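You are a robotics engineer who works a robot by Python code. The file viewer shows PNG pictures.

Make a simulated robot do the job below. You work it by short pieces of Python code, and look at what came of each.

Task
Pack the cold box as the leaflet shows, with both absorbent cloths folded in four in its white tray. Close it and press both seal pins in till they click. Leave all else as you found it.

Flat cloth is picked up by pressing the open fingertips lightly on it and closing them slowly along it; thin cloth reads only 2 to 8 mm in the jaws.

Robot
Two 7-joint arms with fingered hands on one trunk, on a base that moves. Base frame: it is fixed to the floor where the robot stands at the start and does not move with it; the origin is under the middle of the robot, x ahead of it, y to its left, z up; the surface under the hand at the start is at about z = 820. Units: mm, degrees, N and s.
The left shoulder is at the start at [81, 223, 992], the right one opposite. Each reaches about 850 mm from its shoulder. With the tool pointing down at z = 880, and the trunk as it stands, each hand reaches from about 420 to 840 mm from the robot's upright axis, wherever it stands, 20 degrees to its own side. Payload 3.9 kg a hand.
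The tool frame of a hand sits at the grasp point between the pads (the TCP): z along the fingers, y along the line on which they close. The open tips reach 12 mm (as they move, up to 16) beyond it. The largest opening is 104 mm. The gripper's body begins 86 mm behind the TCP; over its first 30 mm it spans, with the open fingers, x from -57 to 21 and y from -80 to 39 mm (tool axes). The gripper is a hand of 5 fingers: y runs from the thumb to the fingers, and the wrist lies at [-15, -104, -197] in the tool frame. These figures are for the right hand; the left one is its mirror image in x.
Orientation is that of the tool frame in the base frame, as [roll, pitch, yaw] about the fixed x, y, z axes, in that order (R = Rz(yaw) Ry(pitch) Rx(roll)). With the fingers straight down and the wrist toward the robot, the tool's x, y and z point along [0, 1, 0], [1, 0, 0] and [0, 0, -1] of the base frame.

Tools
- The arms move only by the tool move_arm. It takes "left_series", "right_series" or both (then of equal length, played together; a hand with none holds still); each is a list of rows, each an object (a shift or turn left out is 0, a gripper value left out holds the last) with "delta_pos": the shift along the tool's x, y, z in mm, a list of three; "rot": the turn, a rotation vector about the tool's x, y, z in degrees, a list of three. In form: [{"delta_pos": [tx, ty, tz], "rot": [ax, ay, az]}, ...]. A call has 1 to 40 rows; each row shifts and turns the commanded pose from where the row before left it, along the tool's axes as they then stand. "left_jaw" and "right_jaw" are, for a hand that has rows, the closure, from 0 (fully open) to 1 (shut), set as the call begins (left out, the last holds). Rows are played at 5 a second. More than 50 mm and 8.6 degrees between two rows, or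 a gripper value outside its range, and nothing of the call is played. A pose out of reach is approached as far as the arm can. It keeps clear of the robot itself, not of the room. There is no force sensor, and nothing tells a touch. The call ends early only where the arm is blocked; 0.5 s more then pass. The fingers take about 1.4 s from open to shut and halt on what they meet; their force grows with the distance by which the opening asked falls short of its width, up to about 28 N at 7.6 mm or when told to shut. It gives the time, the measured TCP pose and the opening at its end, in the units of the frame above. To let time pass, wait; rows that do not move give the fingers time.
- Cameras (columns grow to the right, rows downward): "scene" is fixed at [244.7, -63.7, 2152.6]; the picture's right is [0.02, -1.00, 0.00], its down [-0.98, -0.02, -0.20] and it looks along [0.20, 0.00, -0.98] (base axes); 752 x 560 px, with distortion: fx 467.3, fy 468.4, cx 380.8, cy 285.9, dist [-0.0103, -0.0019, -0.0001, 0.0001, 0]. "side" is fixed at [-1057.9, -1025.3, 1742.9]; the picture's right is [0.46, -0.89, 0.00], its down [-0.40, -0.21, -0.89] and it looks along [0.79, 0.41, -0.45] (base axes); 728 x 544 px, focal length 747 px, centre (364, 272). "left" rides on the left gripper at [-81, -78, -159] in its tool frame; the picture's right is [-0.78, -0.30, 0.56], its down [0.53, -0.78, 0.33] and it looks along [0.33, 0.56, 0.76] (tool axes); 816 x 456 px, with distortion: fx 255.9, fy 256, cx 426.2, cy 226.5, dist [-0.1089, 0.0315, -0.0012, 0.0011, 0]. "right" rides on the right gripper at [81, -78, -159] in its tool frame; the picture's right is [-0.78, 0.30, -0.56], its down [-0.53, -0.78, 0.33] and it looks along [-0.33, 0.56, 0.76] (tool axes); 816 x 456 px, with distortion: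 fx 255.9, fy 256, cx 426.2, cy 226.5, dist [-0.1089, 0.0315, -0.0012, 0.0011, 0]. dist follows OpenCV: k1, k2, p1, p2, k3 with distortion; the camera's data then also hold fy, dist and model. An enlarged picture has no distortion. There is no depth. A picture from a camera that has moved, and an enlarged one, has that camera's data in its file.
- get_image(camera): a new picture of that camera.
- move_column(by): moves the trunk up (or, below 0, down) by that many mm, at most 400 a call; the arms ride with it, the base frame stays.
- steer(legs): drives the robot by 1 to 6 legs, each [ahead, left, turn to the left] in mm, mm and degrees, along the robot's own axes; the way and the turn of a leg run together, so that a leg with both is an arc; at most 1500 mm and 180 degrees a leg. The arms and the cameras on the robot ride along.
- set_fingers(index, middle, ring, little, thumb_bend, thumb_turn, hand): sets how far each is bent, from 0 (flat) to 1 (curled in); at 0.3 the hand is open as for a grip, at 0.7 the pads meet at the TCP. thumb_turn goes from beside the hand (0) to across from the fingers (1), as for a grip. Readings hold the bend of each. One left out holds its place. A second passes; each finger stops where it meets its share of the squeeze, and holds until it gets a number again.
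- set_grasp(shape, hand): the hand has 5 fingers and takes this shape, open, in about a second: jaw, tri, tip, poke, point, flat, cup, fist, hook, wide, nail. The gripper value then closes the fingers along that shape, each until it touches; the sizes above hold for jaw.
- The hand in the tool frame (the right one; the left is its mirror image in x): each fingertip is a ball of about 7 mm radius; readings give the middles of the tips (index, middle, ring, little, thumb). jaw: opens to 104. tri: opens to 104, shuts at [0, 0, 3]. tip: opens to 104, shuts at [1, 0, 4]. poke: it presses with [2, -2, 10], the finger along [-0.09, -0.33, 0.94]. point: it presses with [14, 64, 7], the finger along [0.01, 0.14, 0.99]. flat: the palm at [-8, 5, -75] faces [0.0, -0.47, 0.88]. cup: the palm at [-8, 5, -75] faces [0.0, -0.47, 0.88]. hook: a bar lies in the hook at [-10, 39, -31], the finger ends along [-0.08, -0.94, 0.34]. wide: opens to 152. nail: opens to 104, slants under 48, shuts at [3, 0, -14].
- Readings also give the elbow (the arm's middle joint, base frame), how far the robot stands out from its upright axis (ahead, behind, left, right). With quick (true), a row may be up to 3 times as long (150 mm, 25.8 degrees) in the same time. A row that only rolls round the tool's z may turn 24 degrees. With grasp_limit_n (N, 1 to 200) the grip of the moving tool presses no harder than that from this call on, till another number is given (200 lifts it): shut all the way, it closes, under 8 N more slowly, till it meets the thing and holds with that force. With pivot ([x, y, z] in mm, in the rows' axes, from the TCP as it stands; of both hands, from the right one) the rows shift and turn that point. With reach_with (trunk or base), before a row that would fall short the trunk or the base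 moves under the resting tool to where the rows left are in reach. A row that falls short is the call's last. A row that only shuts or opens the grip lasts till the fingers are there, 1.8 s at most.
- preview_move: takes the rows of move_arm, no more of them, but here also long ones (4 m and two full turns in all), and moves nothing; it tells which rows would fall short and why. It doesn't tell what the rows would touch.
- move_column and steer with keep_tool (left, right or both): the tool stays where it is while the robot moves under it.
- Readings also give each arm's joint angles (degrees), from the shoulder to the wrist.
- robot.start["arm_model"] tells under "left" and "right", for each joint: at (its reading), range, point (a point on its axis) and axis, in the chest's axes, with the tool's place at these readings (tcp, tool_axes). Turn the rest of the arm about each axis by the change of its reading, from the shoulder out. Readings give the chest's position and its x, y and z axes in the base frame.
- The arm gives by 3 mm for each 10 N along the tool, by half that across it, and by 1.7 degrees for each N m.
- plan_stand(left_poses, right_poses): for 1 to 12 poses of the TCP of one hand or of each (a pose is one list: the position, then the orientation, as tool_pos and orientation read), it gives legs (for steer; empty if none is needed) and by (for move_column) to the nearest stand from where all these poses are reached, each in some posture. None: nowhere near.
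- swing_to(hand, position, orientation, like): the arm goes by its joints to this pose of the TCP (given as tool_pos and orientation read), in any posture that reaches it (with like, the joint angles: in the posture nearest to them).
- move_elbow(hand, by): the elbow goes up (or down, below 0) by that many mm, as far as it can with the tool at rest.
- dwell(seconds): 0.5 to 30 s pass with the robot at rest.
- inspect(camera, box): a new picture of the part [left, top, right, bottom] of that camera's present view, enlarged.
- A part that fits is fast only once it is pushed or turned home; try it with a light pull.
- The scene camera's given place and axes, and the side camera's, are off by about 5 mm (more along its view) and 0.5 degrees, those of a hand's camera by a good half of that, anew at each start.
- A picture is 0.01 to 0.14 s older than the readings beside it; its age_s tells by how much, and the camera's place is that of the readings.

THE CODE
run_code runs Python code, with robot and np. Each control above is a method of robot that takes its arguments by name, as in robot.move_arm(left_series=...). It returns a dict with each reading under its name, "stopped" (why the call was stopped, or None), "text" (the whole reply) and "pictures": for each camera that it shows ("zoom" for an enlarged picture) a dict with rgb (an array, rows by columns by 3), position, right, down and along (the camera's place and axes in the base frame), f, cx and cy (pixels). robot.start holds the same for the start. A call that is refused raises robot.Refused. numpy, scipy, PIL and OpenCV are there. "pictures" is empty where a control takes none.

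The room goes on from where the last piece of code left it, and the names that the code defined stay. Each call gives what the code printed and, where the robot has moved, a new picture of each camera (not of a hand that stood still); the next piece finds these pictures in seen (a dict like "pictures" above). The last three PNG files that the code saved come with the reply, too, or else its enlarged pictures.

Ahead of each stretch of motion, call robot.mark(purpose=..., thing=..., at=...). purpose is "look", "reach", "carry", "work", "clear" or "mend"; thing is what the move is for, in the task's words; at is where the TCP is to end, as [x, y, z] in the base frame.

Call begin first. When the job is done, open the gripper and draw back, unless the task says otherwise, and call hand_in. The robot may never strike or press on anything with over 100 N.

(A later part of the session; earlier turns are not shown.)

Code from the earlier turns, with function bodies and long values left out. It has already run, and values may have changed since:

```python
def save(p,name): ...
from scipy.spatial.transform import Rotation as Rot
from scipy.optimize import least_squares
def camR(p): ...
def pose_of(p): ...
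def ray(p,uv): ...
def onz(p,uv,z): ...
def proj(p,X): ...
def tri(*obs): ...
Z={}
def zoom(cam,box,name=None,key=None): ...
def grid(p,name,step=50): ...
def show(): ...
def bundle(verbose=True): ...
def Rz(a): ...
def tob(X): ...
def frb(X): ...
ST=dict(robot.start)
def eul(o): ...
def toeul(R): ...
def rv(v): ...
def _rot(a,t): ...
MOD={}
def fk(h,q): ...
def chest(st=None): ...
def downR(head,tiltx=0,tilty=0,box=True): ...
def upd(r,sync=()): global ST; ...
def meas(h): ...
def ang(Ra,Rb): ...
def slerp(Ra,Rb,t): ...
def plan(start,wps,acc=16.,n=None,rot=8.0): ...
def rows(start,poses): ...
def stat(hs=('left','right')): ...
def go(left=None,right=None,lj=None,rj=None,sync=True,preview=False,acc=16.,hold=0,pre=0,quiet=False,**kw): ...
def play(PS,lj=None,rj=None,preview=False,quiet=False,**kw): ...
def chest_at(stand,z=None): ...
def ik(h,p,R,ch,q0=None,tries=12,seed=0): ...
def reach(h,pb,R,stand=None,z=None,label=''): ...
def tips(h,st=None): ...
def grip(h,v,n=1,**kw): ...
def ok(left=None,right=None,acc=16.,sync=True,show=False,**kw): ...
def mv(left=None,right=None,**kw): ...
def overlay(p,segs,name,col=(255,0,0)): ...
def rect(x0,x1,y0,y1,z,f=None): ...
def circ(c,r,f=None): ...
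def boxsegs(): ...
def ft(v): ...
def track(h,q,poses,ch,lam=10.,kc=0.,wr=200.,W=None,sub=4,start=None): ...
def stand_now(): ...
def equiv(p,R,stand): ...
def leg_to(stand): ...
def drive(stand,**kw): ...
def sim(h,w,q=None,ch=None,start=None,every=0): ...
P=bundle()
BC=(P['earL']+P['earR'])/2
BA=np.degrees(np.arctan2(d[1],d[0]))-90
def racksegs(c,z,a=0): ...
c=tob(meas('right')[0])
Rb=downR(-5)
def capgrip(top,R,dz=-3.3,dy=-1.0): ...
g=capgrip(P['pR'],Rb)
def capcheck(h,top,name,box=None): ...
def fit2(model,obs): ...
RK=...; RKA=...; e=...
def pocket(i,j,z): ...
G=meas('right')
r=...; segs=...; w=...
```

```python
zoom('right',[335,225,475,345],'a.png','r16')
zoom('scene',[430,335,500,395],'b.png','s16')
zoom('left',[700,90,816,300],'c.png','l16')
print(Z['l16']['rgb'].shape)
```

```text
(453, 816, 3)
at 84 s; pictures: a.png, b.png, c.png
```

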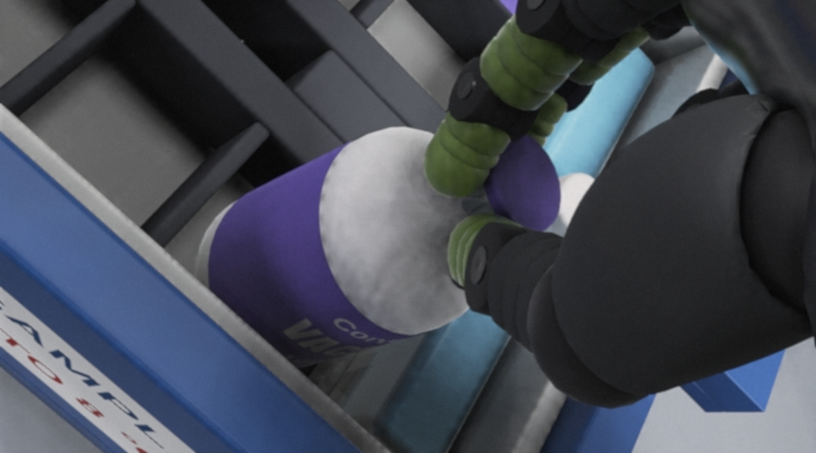

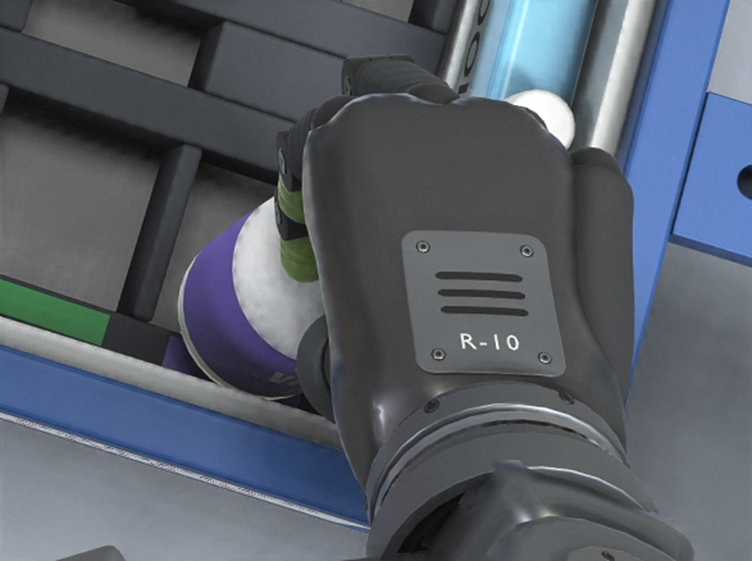

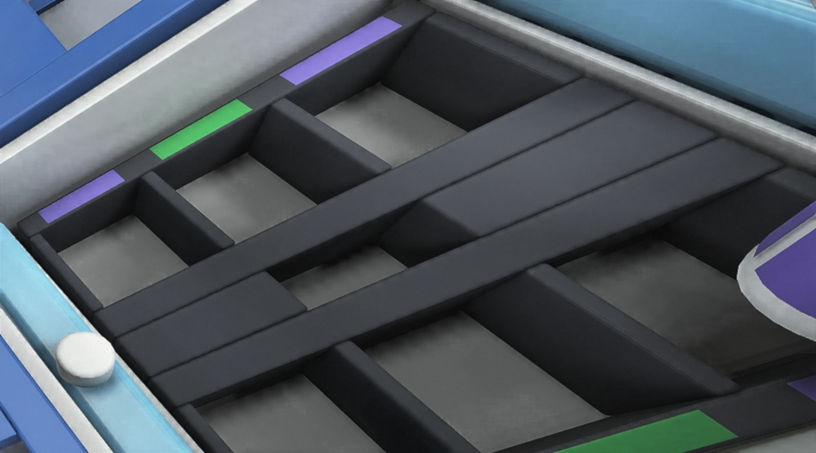

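```python
def cdist(p,top,ax,h,r,uv):
    e1=np.cross(ax,[1,0,0]);e1/=np.linalg.norm(e1);e2=np.cross(ax,e1);t=np.linspace(0,2*np.pi,721)
    C=proj(p,top-ax*h+r*(np.outer(np.cos(t),e1)+np.outer(np.sin(t),e2)));out=[]
    for u in uv:
        d=C-u;k=np.argmin((d*d).sum(1));k=min(k,719);tn=C[k+1]-C[k];tn/=np.linalg.norm(tn);out.append(d[k,0]*tn[1]-d[k,1]*tn[0])
    return np.array(out)
up=np.array([0,0,1.])
f=least_squares(lambda v:np.concatenate([cdist(Z['dPin'],P['gR'],up,v[0],v[2],[(528,296),(560,318),(600,326),(650,322),(683,304)]),cdist(Z['dPin'],P['gR'],up,v[1],v[2],[(516,428),(570,459),(600,462),(640,456),(668,437)])]),[38,92,24.5]);print(f.x,f.fun)
HT,HB,RB=f.x
def fitbottle(obs,top0):
    def res(v):
        ax=np.array([v[3],v[4],1]);ax/=np.linalg.norm(ax)
        return np.concatenate([cdist(Z[k],v[:3],ax,*{'cap':(0,11),'lt':(HT,RB),'lb':(HB,RB)}[c],uv) for k,c,uv in obs])
    f=least_squares(res,[*top0,0,0],x_scale=[1,1,1,.01,.01],loss='soft_l1',f_scale=2);ax=np.array([f.x[3],f.x[4],1]);ax/=np.linalg.norm(ax)
    print('top',tob(f.x[:3]),'foot',tob(f.x[:3]-98.5*ax),'tilt %.1f'%np.degrees(np.arccos(ax[2])),'res',f.fun);return f.x[:3],ax
top,ax=fitbottle([('r16','cap',[(559,190),(545,225),(515,219),(491,195),(545,150)]),('r16','lt',[(338,152),(320,205),(328,265),(360,313),(405,335)]),('r16','lb',[(228,207),(210,250),(210,280)]),
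 ('s16','lt',[(250,213),(234,265),(243,310),(270,346),(295,359)]),('s16','lb',[(198,255),(184,305),(196,355),(230,386),(270,397)]),('l16','lb',[(757,270),(775,297),(810,316)])],meas('right')[0]+[0,0,3])
print('pocket',tob(pocket(-1,-1,887)))
```

```text
[39.7 88.5 24.9] [ 1.9  1.3 -0.6 -1.9 -0.2  1.5  1.   0.  -1.3 -1.8]
top [ -49.4  -65.4 1006.1] foot [-70.8 -58.2 910.2] tilt 13.3 res [ 0.  -1.1 -2.1  2.9  0.6 -0.6 -1.2  0.9  1.1 -0.4  2.2 -1.  -3.1 -1.3 -2.7 -0.7  1.4  0.   0.1 -0.2  3.   0.7 -2.2 -2.4  2.3  1.2]
pocket [-55.  -58.3 887. ]
at 84 s; pictures: none, as the robot has not moved
```

```python
def upright(h,top,ax,newtop,yaw=0):
    p,R=meas(h);v=np.cross(ax,up);Q=Rz(yaw)@Rot.from_rotvec(v/max(np.linalg.norm(v),1e-9)*np.arccos(np.clip(ax[2],-1,1))).as_matrix()
    return np.array(newtop)+Q@(p-top),Q@R
p1,R1=upright('right',top,ax,pocket(1,-1,1000))
p,R=meas('right');HOLD=dict(top=R.T@(top-p),ax=R.T@ax)
robot.mark(purpose='carry',thing='vaccine bottle',at=(p1-[0,0,58]).round().tolist())
w=[(p+(p1-p)*0.5+[0,0,6],slerp(R,R1,0.6),22,30),(p1,R1,20)]
r=mv(right=w,acc=10);print(r['right_fingertips'])
def bsegs(h):
    p,R=meas(h);t=p+R@HOLD['top'];a=R@HOLD['ax'];e1=np.cross(a,[1,0,0]);e1/=np.linalg.norm(e1);e2=np.cross(a,e1);T=np.linspace(0,2*np.pi,37)
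    return [(t-a*hh+rr*(np.outer(np.cos(T),e1)+np.outer(np.sin(T),e2)),(0,255,0)) for hh,rr in((0,11),(HT,RB),(HB,RB))]
segs=racksegs(RK,887.5,RKA)+bsegs('right')
overlay(zoom('right',[330,200,490,360],None,'r17'),segs,'a.png');overlay(zoom('left',[590,60,816,260],None,'l17'),segs,'b.png');overlay(zoom('scene',[435,290,505,350],None,'s17'),segs,'c.png')
```

```text
right base [ 377.8 -282.   995.3] box [ 45.2 -53.6 995.3] ori [168.9   7.1  88.2] | off cmd [-0.2 -0.5  0.6] 0.2 deg | w 9.5 tri [0.72, 0.63, 1.0, 1.0, 0.64, 1.0] 
   q [70.1, 18.8, -77.4, 103.3, 26.4, -83.3, 61.5] elbow(box) [-164.5 -375.5 1125. ]
t 86.1 robot(box) [-473.   -56.1] -0.8 chest [-144.2, -137.0, 1231.1] stopped None
[[8.9, 4.2, 1.7], [-10.7, 16.4, 5.8], [-25.2, -4.6, -65.8], [-37.0, -7.0, -70.7], [-0.3, -12.7, 2.4]]
at 86 s; pictures: scene, right, side, a.png, b.png, c.png
```

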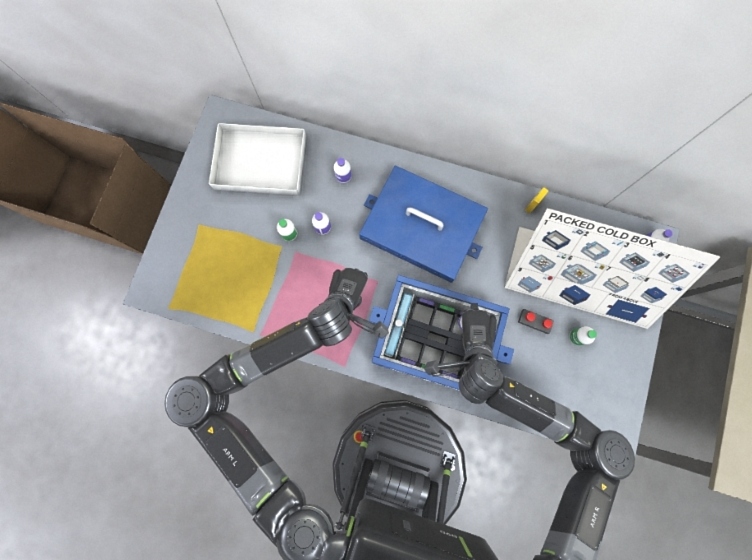

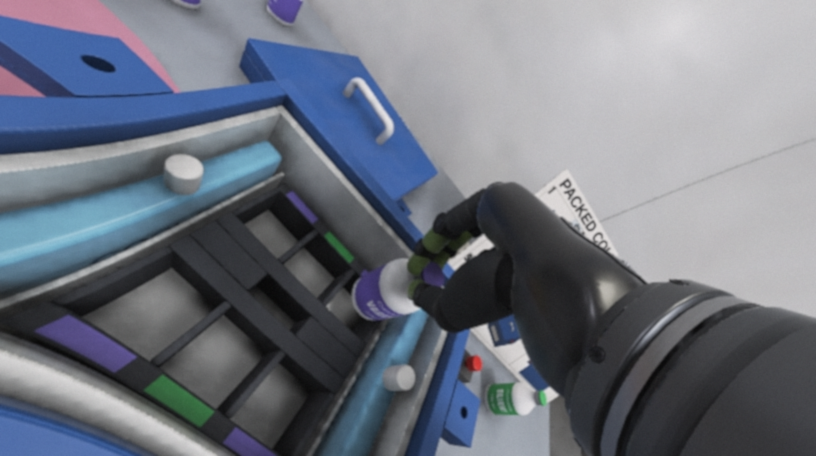

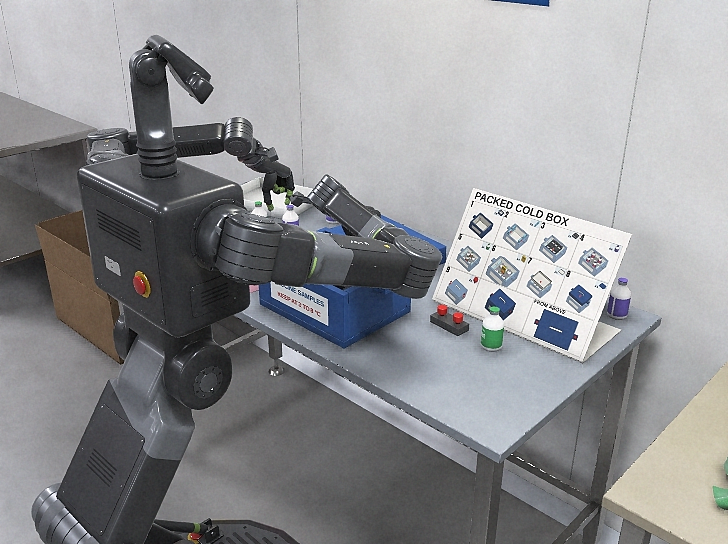

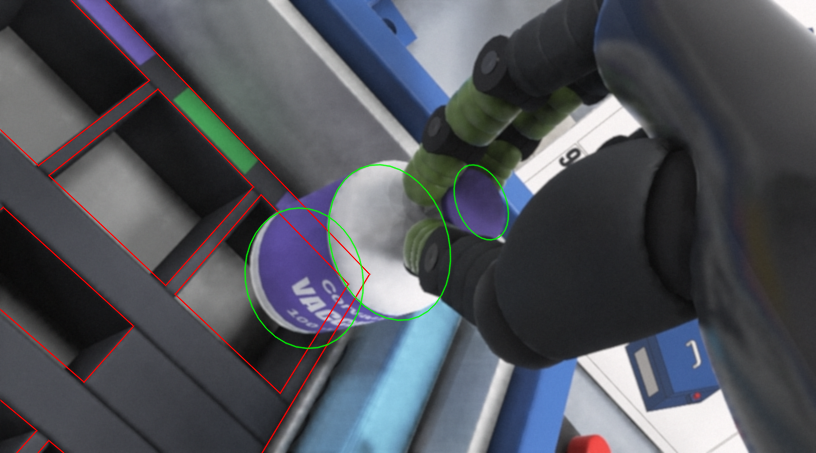

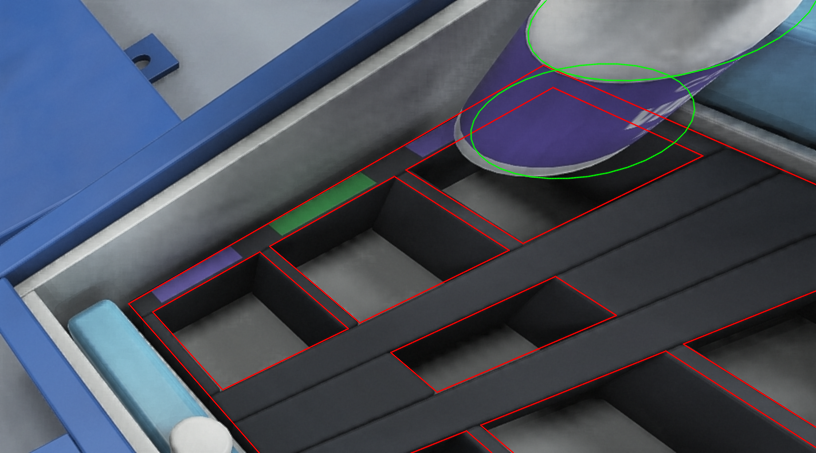

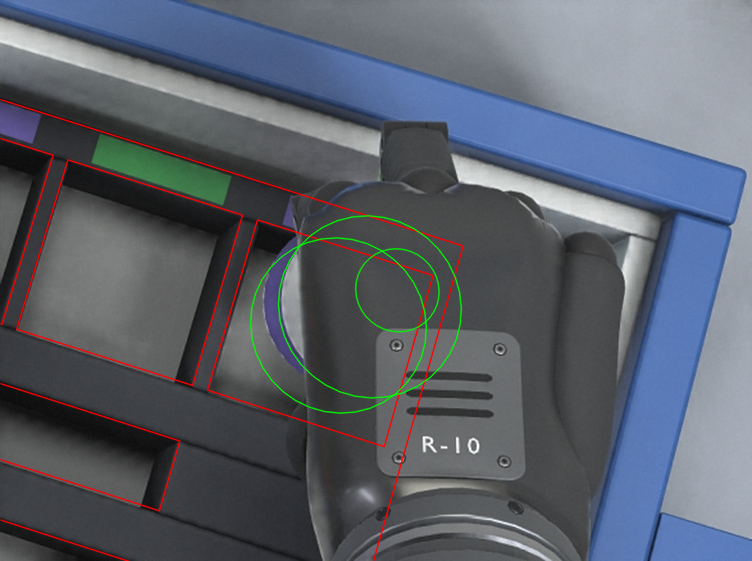

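```python
save(Z['r17'],'a.png');save(Z['l17'],'b.png');save(Z['s17'],'c.png')
```

```text
at 86 s; pictures: a.png, b.png, c.png
```

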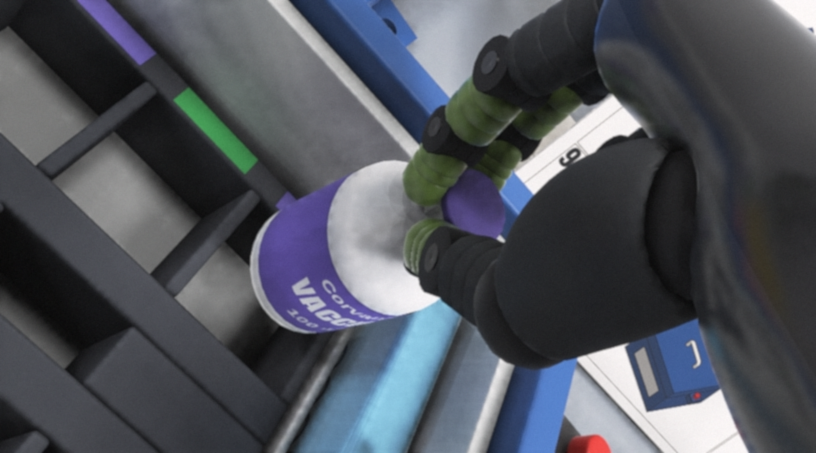

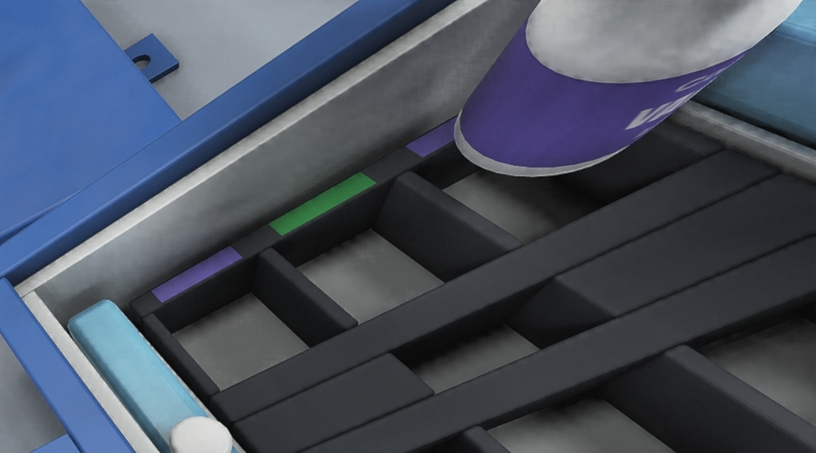

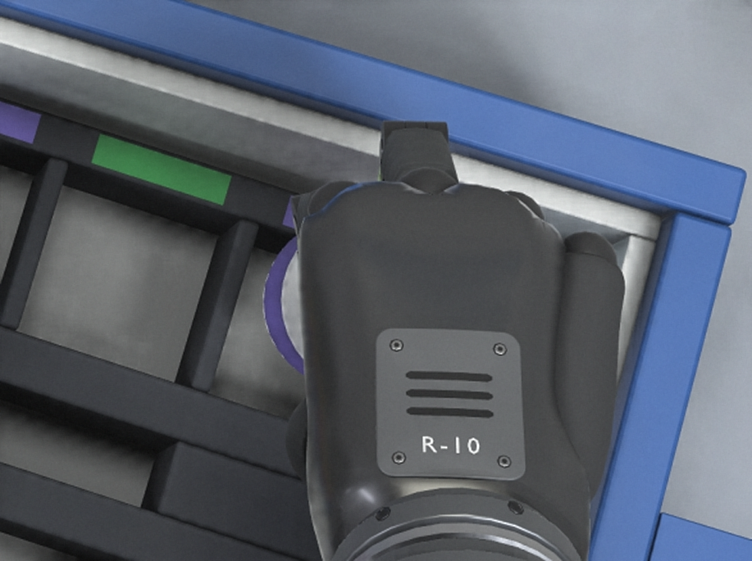

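```python
top,ax=fitbottle([('r17','cap',[(504,215),(495,236),(470,230),(449,200),(492,180)]),('r17','lt',[(344,180),(329,215),(332,260),(355,298),(395,316)]),('r17','lb',[(275,214),(259,250),(266,292),(290,322)]),
 ('s17','lt',[(296,252),(282,295),(288,330),(302,356)]),('s17','lb',[(280,253),(265,298),(275,343)]),('l17','lt',[(526,30),(540,60),(575,78),(630,82),(690,73)]),('l17','lb',[(461,118),(470,144),(500,162),(545,167),(590,160)])],meas('right')[0]+[0,0,3])
print('pocket',tob(pocket(1,-1,887)))
```

```text
top [  48.4  -59.4 1000. ] foot [ 59.1 -63.3 902.2] tilt 6.6 res [-0.8 -2.2 -9.5 -3.6 -0.2  0.4  0.3  1.1  1.4 -0.3  2.   0.6 -2.2 -3.  -1.7 -0.6 -0.7  0.  -0.8 -0.5  0.1 -1.9 -1.   1.1  0.8  1.2 -0.5  0.5  1.3  0.5 -0.6]
pocket [ 50.6 -59.6 887. ]
at 86 s; pictures: none, as the robot has not moved
```

```python
p,R=meas('right');HOLD=dict(top=R.T@(top-p),ax=R.T@ax)
p1,R1=upright('right',top,ax,pocket(1,-1,990))
r=mv(right=[(p1,R1,8)],acc=6);print(r['right_fingertips'])
segs=racksegs(RK,887.5,RKA)+bsegs('right')
overlay(zoom('right',[330,200,490,360],None,'r17'),segs,'a.png');overlay(zoom('left',[590,60,816,260],None,'l17'),segs,'b.png');overlay(zoom('scene',[435,290,505,350],None,'s17'),segs,'c.png')
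```

```text
right base [ 379.2 -282.1  985.6] box [ 46.5 -53.3 985.6] ori [174.4   3.3  88.8] | off cmd [-0.2  0.4 -0.3] 0.1 deg | w 9.2 tri [0.71, 0.63, 1.0, 1.0, 0.64, 1.0] 
   q [70.3, 18.9, -75.7, 99.7, 33.7, -81.1, 59.5] elbow(box) [-163.2 -376.2 1126. ]
t 87.5 robot(box) [-473.   -56.1] -0.8 chest [-143.9, -136.9, 1230.4] stopped None
[[8.9, 4.2, 1.7], [-10.7, 16.4, 5.8], [-25.2, -4.6, -65.8], [-37.0, -7.0, -70.7], [-0.2, -12.1, 2.2]]
at 88 s; pictures: scene, right, side, a.png, b.png, c.png
```

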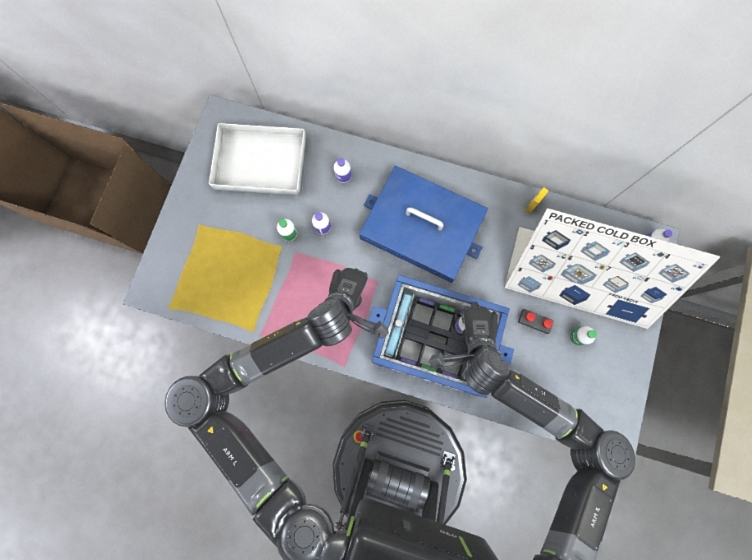

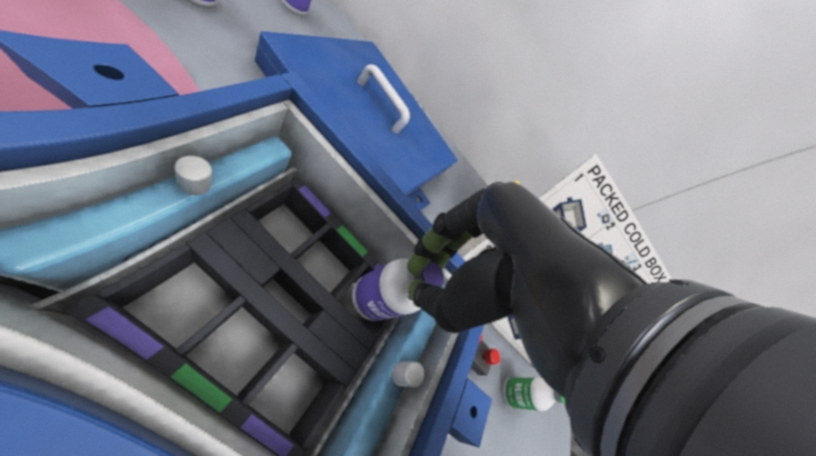

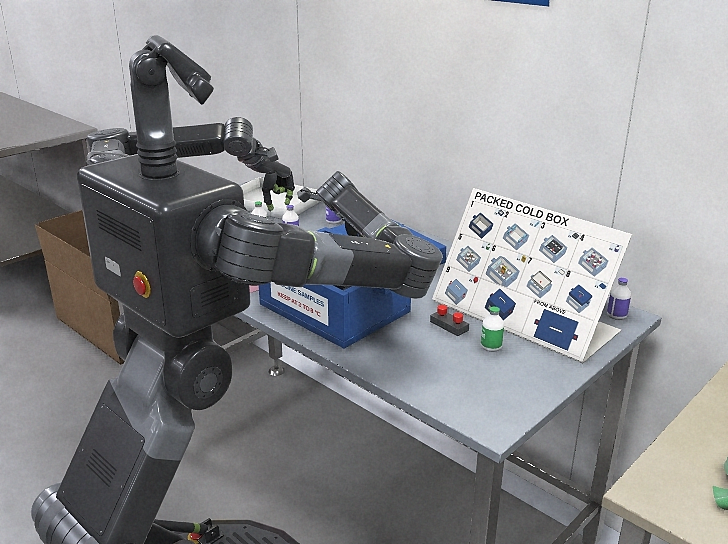

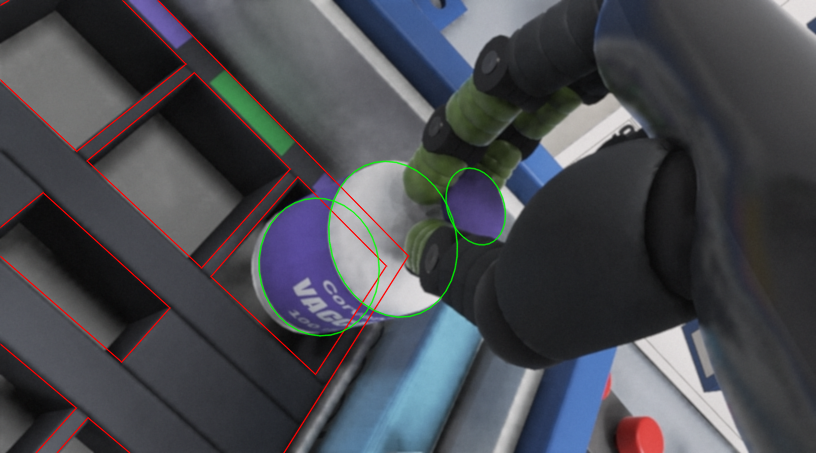

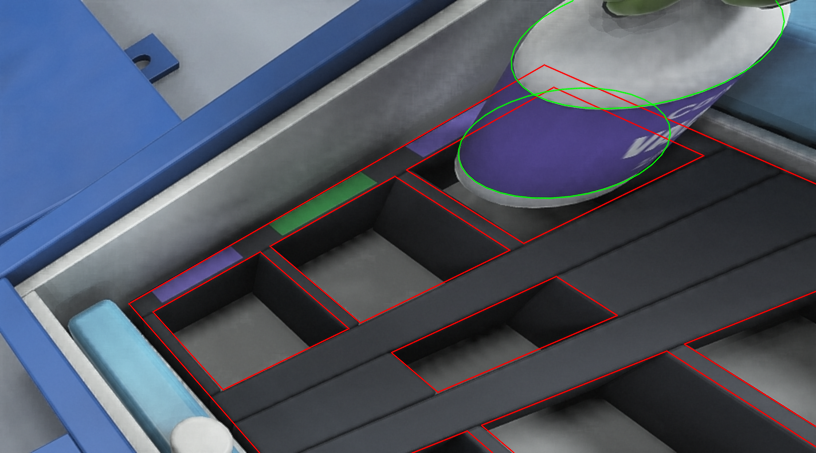

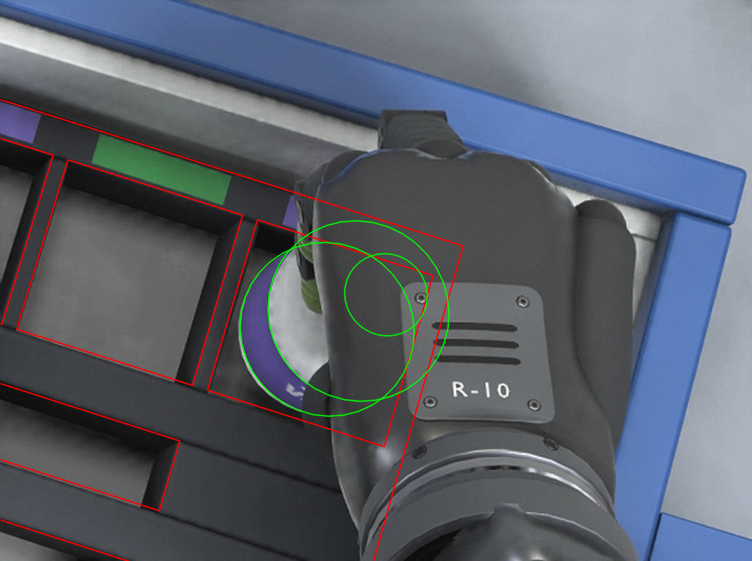

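```python
p,R=meas('right')
r=mv(right=[(p1-[0,0,12],R1,6,3),(p1-[0,0,40],None,12,3),(p1-[0,0,48],None,6)]);print(r['right_fingertips'])
segs=racksegs(RK,887.5,RKA)+bsegs('right')
overlay(zoom('right',[330,200,490,360],None,'r17'),segs,'a.png');overlay(zoom('left',[590,60,816,260],None,'l17'),segs,'b.png')
```

```text
right base [ 380.1 -282.9  938.1] box [ 47.6 -53.8 938.1] ori [174.3   3.4  88.8] | off cmd [ 0.7 -0.4  0.2] 0.2 deg | w 9.7 tri [0.71, 0.63, 1.0, 1.0, 0.64, 1.0] 
   q [65.6, 18.9, -77.9, 97.3, 28.6, -76.5, 60.4] elbow(box) [-173.7 -376.1 1101. ]
t 89.1 robot(box) [-473.   -56.1] -0.8 chest [-144.0, -136.9, 1230.4] stopped None
[[8.9, 4.2, 1.7], [-10.7, 16.4, 5.8], [-25.2, -4.6, -65.8], [-37.0, -7.0, -70.7], [-0.2, -12.1, 2.2]]
at 89 s; pictures: scene, right, side, a.png, b.png
```

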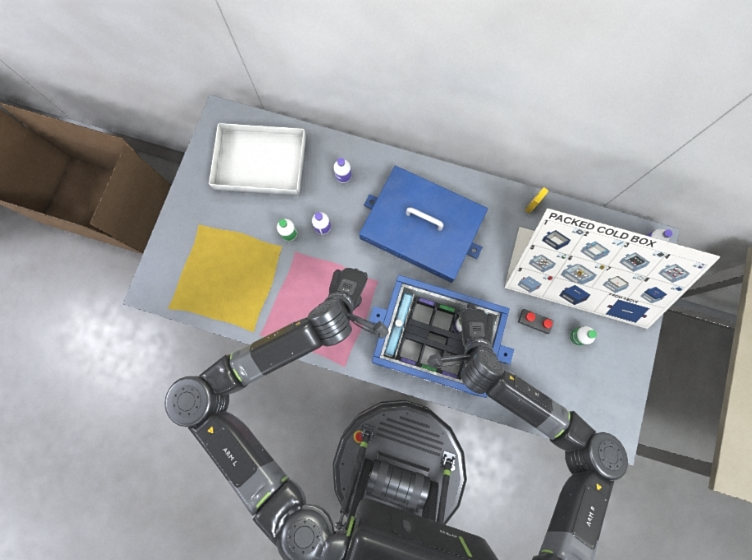

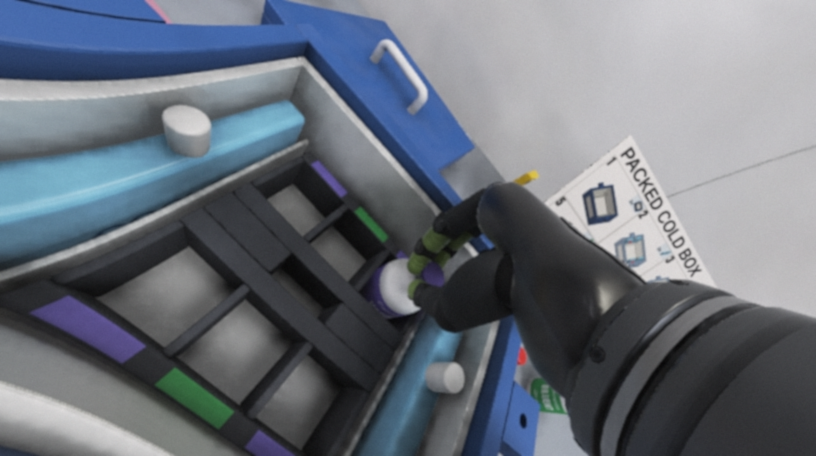

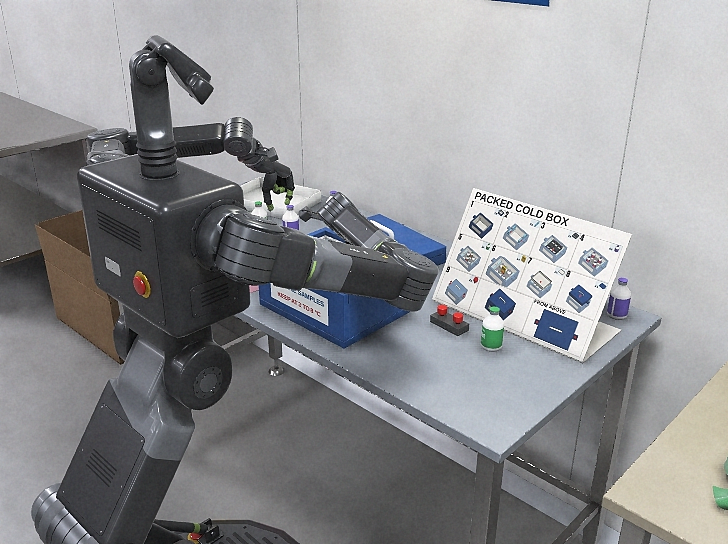

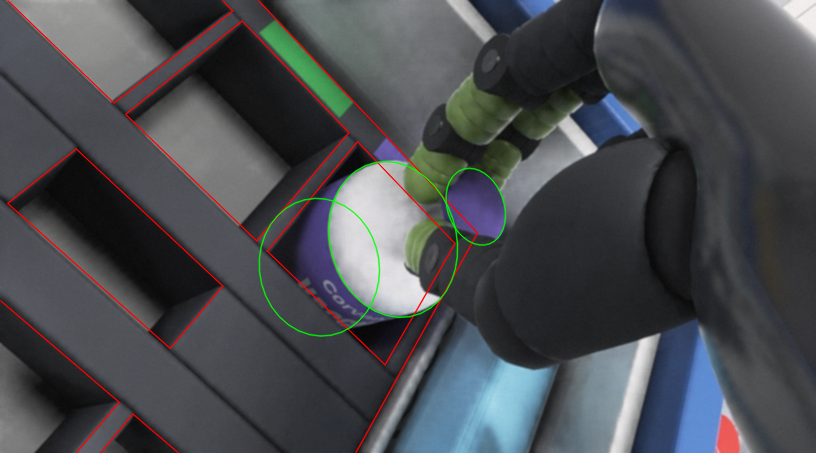

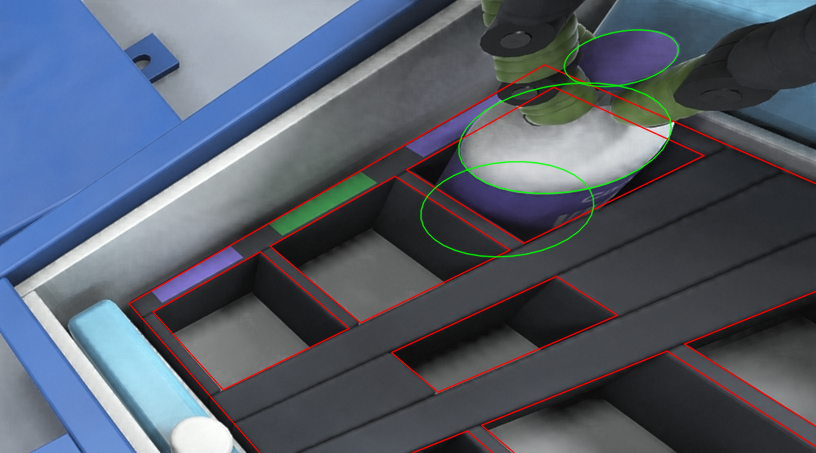

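```python
robot.mark(purpose='clear',thing='vaccine bottle',at=(p1+[0,0,40]).round().tolist())
grip('right',0.64)
p,R=meas('right')
r=mv(right=[(p+[0,0,25],None,14,10),(p+Rz(BA)@[-10,-10,75],None,35)])
zoom('side',[440,290,728,544],'a.png','dLeg');zoom('scene',[320,385,490,555],'b.png','sBase');zoom('scene',[590,170,752,330],'c.png','sBack')
```

```text
right w 38.1 [0.56, 0.56, 0.95, 0.97, 0.55, 1.0] [[9.3, 25.1, 3.6], [-8.9, 24.3, 4.8], [-24.5, -8.0, -55.6], [-37.5, -7.7, -63.3], [-1.0, -27.3, 2.8]] pos [379.5, -282.8, 937.9] None t 90.8
right base [ 367.6 -289.5 1013.1] box [  37.4  -63.7 1013.1] ori [174.3   3.4  88.8] | off cmd [0.5 0.1 0.2] 0.1 deg | w 38.5 tri [0.56, 0.56, 0.95, 0.96, 0.55, 1.0] 
   q [71.8, 20.6, -73.3, 103.5, 36.0, -84.5, 58.9] elbow(box) [-163.6 -385.7 1137. ]
t 92.3 robot(box) [-473.   -56.1] -0.8 chest [-144.3, -136.9, 1231.7] stopped None
at 92 s; pictures: scene, right, side, a.png, b.png, c.png
```

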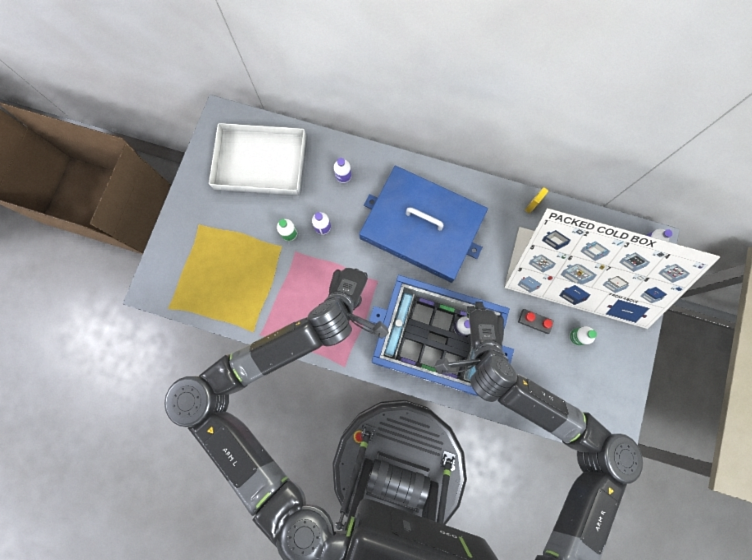

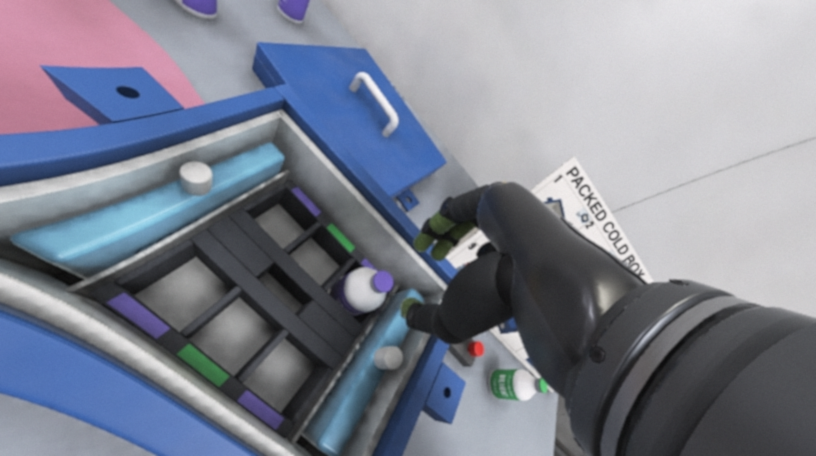

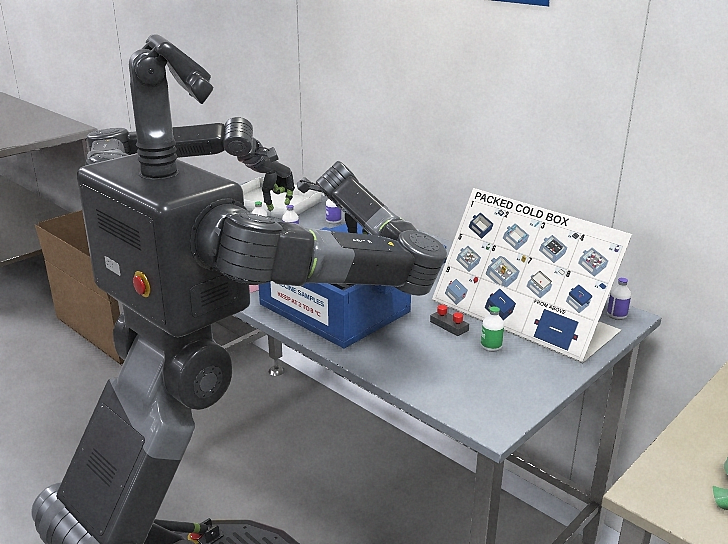

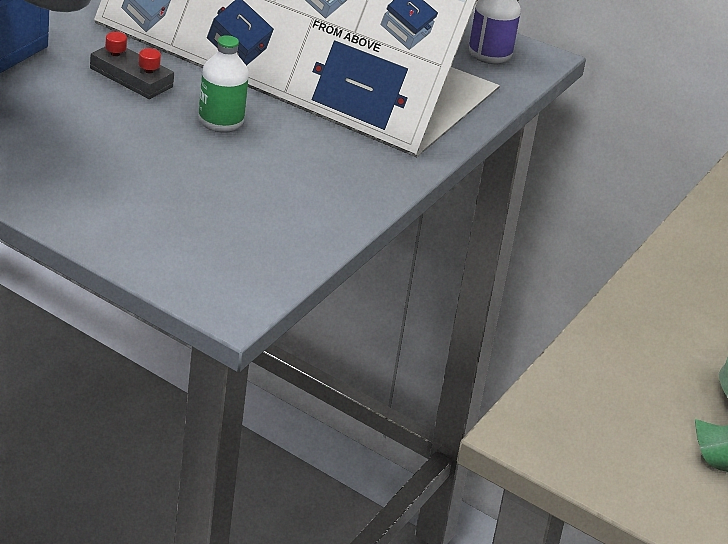

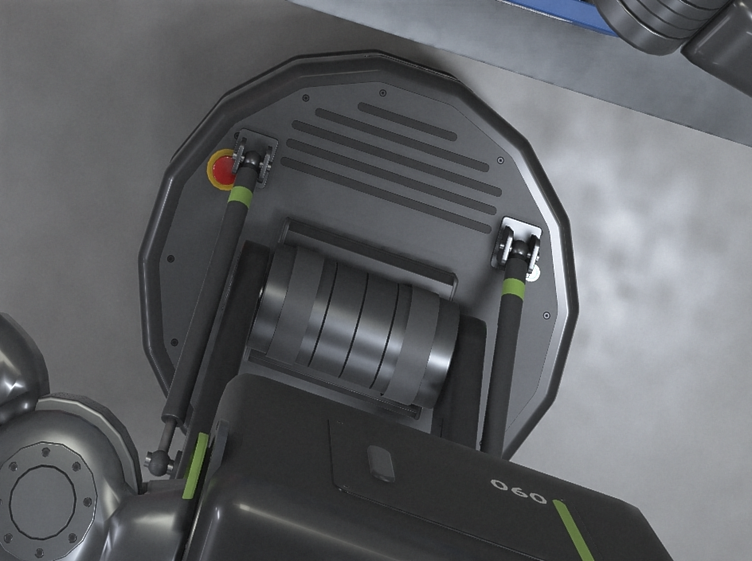

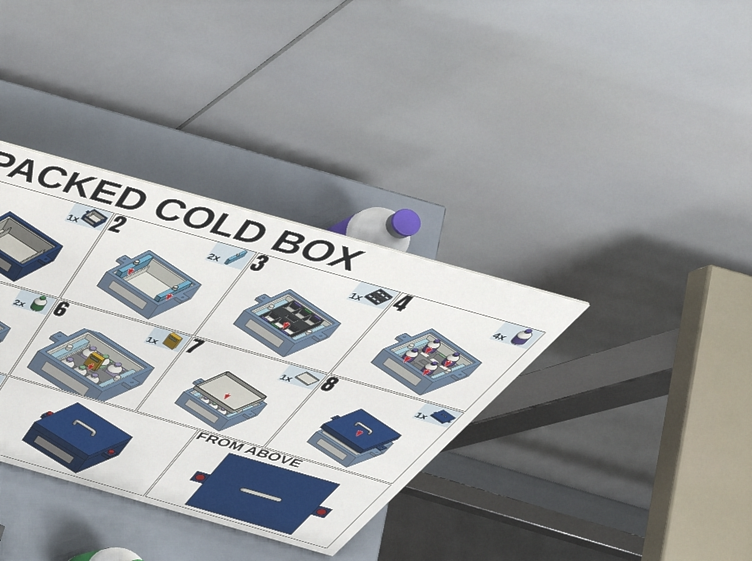

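```python
def onplane_b(p,uv,axis,val):
    c,d=ray(p,uv);c=tob(c);d=Rz(-BA)@d;return c+d*(val-c[axis])/d[axis]
print('tab corners',tob(onz(Z['dLeg'],(240,353),822)),tob(onz(Z['dLeg'],(585,58),822)),tob(onz(Z['sBack'],(445,207),822)))
print('beige',tri((Z['dLeg'],(461,443)),(dict(seen['scene'],name='scene'),(722,488))),tob(onz(Z['sBack'],(708,265),800)))
for xv in(-150,-140,-130): print('leg',xv,[onplane_b(Z['dLeg'],uv,0,xv) for uv in[(186,420),(219,420)]])
print('leg side',onplane_b(Z['dLeg'],(243,420),1,-585))
# wall seam: vertical line seen from scene and side
def vline(p,uvs):
    c,d1=ray(p,uvs[0]);_,d2=ray(p,uvs[1]);n=np.cross(d1,d2);n/=np.linalg.norm(n);return n,n@c
n1,k1=vline(Z['sBack'],[(352,0),(180,127)]);n2,k2=vline(Z['dLeg'],[(421,216),(391,408)])
for z in(600,900,1200):
    xy=np.linalg.solve([n1[:2],n2[:2]],[k1-n1[2]*z,k2-n2[2]*z]);print('seam',tob([*xy,z]))
s=stand_now()
for z in(150,250):
    print(z,[(Rz(-s[2])@(tob(onz(Z['sBase'],uv,z))-[s[0],s[1],0]))[:2].round().tolist() for uv in[(376,50),(453,76),(522,133),(568,217),(579,305),(558,396),(300,55),(228,91),(168,160),(139,262)]])
```

```text
tab corners [-172.7 -610.7  822. ] [ 522.2 -610.4  822. ] [ 527.2 -606.9  822. ]
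beige (array([ -35. , -958.4,  854. ]), array([10.3, 10.3])) [ 553.4 -844.1  800. ]
leg -150 [array([-150. , -548.4,  691.2]), array([-150. , -583.4,  713.5])]
leg -140 [array([-140. , -542.1,  680.5]), array([-140. , -577.4,  703. ])]
leg -130 [array([-130. , -535.8,  669.7]), array([-130. , -571.4,  692.5])]
leg side [-109.9 -585.   687.6]
seam [ 589.  -418.5  600. ]
seam [ 585.5 -417.8  900. ]
seam [ 581.9 -417.1 1200. ]
150 [[262.0, 49.0], [261.0, -53.0], [221.0, -156.0], [142.0, -238.0], [47.0, -280.0], [-62.0, -284.0], [226.0, 139.0], [156.0, 212.0], [54.0, 257.0], [-72.0, 252.0]]
250 [[265.0, 56.0], [265.0, -41.0], [227.0, -139.0], [152.0, -218.0], [61.0, -257.0], [-42.0, -261.0], [231.0, 141.0], [165.0, 210.0], [67.0, 253.0], [-52.0, 249.0]]
at 92 s; pictures: none, as the robot has not moved
```

```python
LEAF=np.array([[200,-150,824],[206,-570,826],[351,-149,1086.]])
def dleaf(X):
    X=np.atleast_2d(X);a=LEAF[1]-LEAF[0];b=LEAF[2]-LEAF[0];D=X-LEAF[0]
    s=np.clip(D@a/(a@a),0,1);t=np.clip(D@b/(b@b),0,1);return np.linalg.norm(D-np.outer(s,a)-np.outer(t,b),axis=1)
HS=np.array([[1,33,4,8],[6,42,-40,12],[12,22,-80,15],[-45,12,-85,15],[-12,32,-35,12],[-45,25,-40,12],[0,-34,3,8],[0,-40,-25,12],[3,-45,-60,18],[5,-48,-95,22],[-15,-15,-105,40],[-15,-60,-138,43],[-15,-104,-197,55],[81,-78,-159,28],[40,-85,-168,16]],float)
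def tobs(X): return (np.atleast_2d(X)-[BC[0],BC[1],0])@Rz(BA)
def handpts(h,p,R):
    S=HS.copy()
    if h=='left':S[:,0]*=-1
    return tobs(p+S[:,:3]@R.T),S[:,3]
def armpts(pts):
    t=np.linspace(0,1,12)[:,None]
    return tobs(np.vstack([pts[3]+(pts[5]-pts[3])*t,pts[1]+(pts[3]-pts[1])*t,pts[3:4]])),np.array([45]*12+[55]*12+[65.])
def clear(X,r): return min((dleaf(X)-r).min(),(582-X[:,0]-r).min())
def leanR(head,lean): return downR(head,0,lean)
gb=P['pBack']+[0,0,-2.5]
for lean in(-45,-35,-25,25,35,45):
    print(lean,[(hd,round(clear(*handpts('right',gb,leanR(hd,lean)))),tob(gb+leanR(hd,lean)@[-15,-104,-197]).round().astype(int).tolist()) for hd in(90,100,110,120)])
```

```text
-45 [(90, 3, [328, -631, 1066]), (100, 19, [348, -651, 1066]), (110, 36, [372, -668, 1066]), (120, 49, [398, -681, 1066])]
-35 [(90, 7, [356, -631, 1087]), (100, 25, [376, -647, 1087]), (110, 41, [398, -659, 1087]), (120, 54, [422, -667, 1087])]
-25 [(90, 8, [387, -631, 1101]), (100, 32, [407, -641, 1101]), (110, 50, [427, -648, 1101]), (120, 62, [449, -652, 1101])]
25 [(90, -27, [554, -631, 1089]), (100, -43, [570, -612, 1089]), (110, -57, [584, -591, 1089]), (120, -66, [593, -568, 1089])]
35 [(90, -55, [582, -631, 1069]), (100, -71, [598, -607, 1069]), (110, -83, [610, -582, 1069]), (120, -91, [618, -554, 1069])]
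45 [(90, -80, [607, -631, 1045]), (100, -96, [623, -603, 1045]), (110, -106, [633, -573, 1045]), (120, -112, [639, -542, 1045])]
at 92 s; pictures: none, as the robot has not moved
```

```python
def tipat(c,R,h='right'): return np.array(c,float)-R@[0.5 if h=='right' else -0.5,-0.3,3.5]
Rg=leanR(108,-35);cap=P['pBack'].copy();cap[2]=920;gB=tipat(cap-[0,0,7],Rg);print(tob(gB))
def rel(h,stand):
    p,R=meas(h);s=stand_now();Q=Rz(stand[2]-s[2]);return frb([stand[0],stand[1],0])+Q@(p-frb([s[0],s[1],0])),Q@R
def B(v): return Rz(BA)@np.array(v,float)
wIn=[(frb([60,-330,1020]),leanR(75,-15),48,120),(frb([170,-660,1000]),leanR(100,-33),48,80),(gB+B([-90,-125,50]),Rg,40,50),(gB+B([-12,-12,38]),None,25,20)]
wDn=[(gB+B([0,0,22]),None,12,8),(gB,None,10)]
tgB=tipat(pocket(1,1,935),leanR(90,-35))
wOut=[(gB+B([0,0,28]),None,14,15),(gB+B([-90,-125,50]),None,25,50),(frb([170,-665,1010]),leanR(100,-35),40,80),(frb([60,-330,1085]),leanR(90,-35),48,100),(tgB+[0,0,145],None,45,25),(tgB+[0,0,56],None,22)]
def evalpath(h,w,q,ch,start,bottle=False):
    ps=plan(start,w,acc=12);o=track(h,q,ps,ch)
    hc=min(clear(*handpts(h,*a)) for a in ps);ac=min(clear(*armpts(a[1])) for a in o)
    bc=min(clear(tobs(np.array([a[0]-[0,0,d] for d in(40,65,90)])),25.) for a in ps) if bottle else 0
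    mg=np.min([np.minimum(a[0]-MOD[h]['rng'][:,0],MOD[h]['rng'][:,1]-a[0]) for a in o],0)
    print('   n',len(ps),'hand %.0f arm %.0f bottle %.0f err %.1f'%(hc,ac,bc,max(a[2] for a in o)),'margins',mg.round(),'minElbZ %.0f'%min(a[1][3][2] for a in o),'end q',o[-1][0].round())
    return o[-1][0],ps[-1]
for S2 in[(-320,-300,45),(-300,-285,40),(-290,-275,30),(-340,-310,55),(-280,-270,40)]:
    print(S2,'leg dist %.0f'%np.hypot(S2[0]+145,S2[1]+545),'shoulder',tob(chest_at(S2)[0]+chest_at(S2)[1]@[38,-221,0]).round())
    ch=chest_at(S2);q,e=evalpath('right',wIn+wDn,ST['right_joint angles'],ch,rel('right',S2));evalpath('right',wOut,q,ch,e,True)
```

```text
[ 455.4 -526.9  916.2]
(-320, -300, 45) leg dist 301 shoulder [-156. -449. 1230.]
   n 32 hand 9 arm 42 bottle 0 err 32.4 margins [76.  0. 26.  0.  0. 27. 27.] minElbZ 1137 end q [  54.   82.  -83.   41.  164.  -61. -145.]
   n 34 hand 14 arm 44 bottle 64 err 49.0 margins [ 0.  0.  0.  0.  0.  3. 13.] minElbZ 969 end q [ 116.    5. -133.  104.   47.  -52.   68.]
(-300, -285, 40) leg dist 303 shoulder [-150. -448. 1230.]
   n 31 hand 10 arm 43 bottle 0 err 33.7 margins [62.  2. 15.  0.  0. 28. 27.] minElbZ 1137 end q [  68.   79.  -97.   44.  164.  -60. -145.]
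   n 34 hand 14 arm 44 bottle 64 err 111.0 margins [ 0.  0. 47.  0.  0. 40. 24.] minElbZ 1202 end q [-66. 147.  56. 121.  35. -38.  56.]
(-290, -275, 30) leg dist 306 shoulder [-171. -461. 1230.]
   n 30 hand 10 arm 42 bottle 0 err 22.9 margins [75. 17. 31.  0.  0. 31. 27.] minElbZ 1137 end q [  76.   64. -106.   35.  164.  -63. -145.]
   n 34 hand 14 arm 43 bottle 64 err 465.3 margins [ 0.  0.  2.  0.  0.  0. 28.] minElbZ 1192 end q [ -66.  147.   70.  124.  164.   43. -120.]
(-340, -310, 55) leg dist 305 shoulder [-153. -428. 1230.]
   n 33 hand 10 arm 38 bottle 0 err 172.2 margins [52.  0.  0.  0.  0. 25.  0.] minElbZ 1137 end q [ 117.   98. -147.   45.  164.  -60. -146.]
   n 34 hand 14 arm 41 bottle 64 err 71.5 margins [ 0.  0.  0.  0.  0.  0. 25.] minElbZ 969 end q [ 117.   17. -136.  109.   45.  -56.   69.]
(-280, -270, 40) leg dist 306 shoulder [-130. -433. 1230.]
   n 31 hand 10 arm 44 bottle 0 err 42.5 margins [86.  0. 37.  0.  0. 27. 26.] minElbZ 1137 end q [  64.   84.  -94.   51.  164.  -58. -146.]
   n 34 hand 14 arm 45 bottle 64 err 64.0 margins [ 0.  0.  0.  0.  0.  0. 22.] minElbZ 968 end q [ 123.   -7. -136.  109.   48.  -50.   80.]
at 92 s; pictures: none, as the robot has not moved
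```

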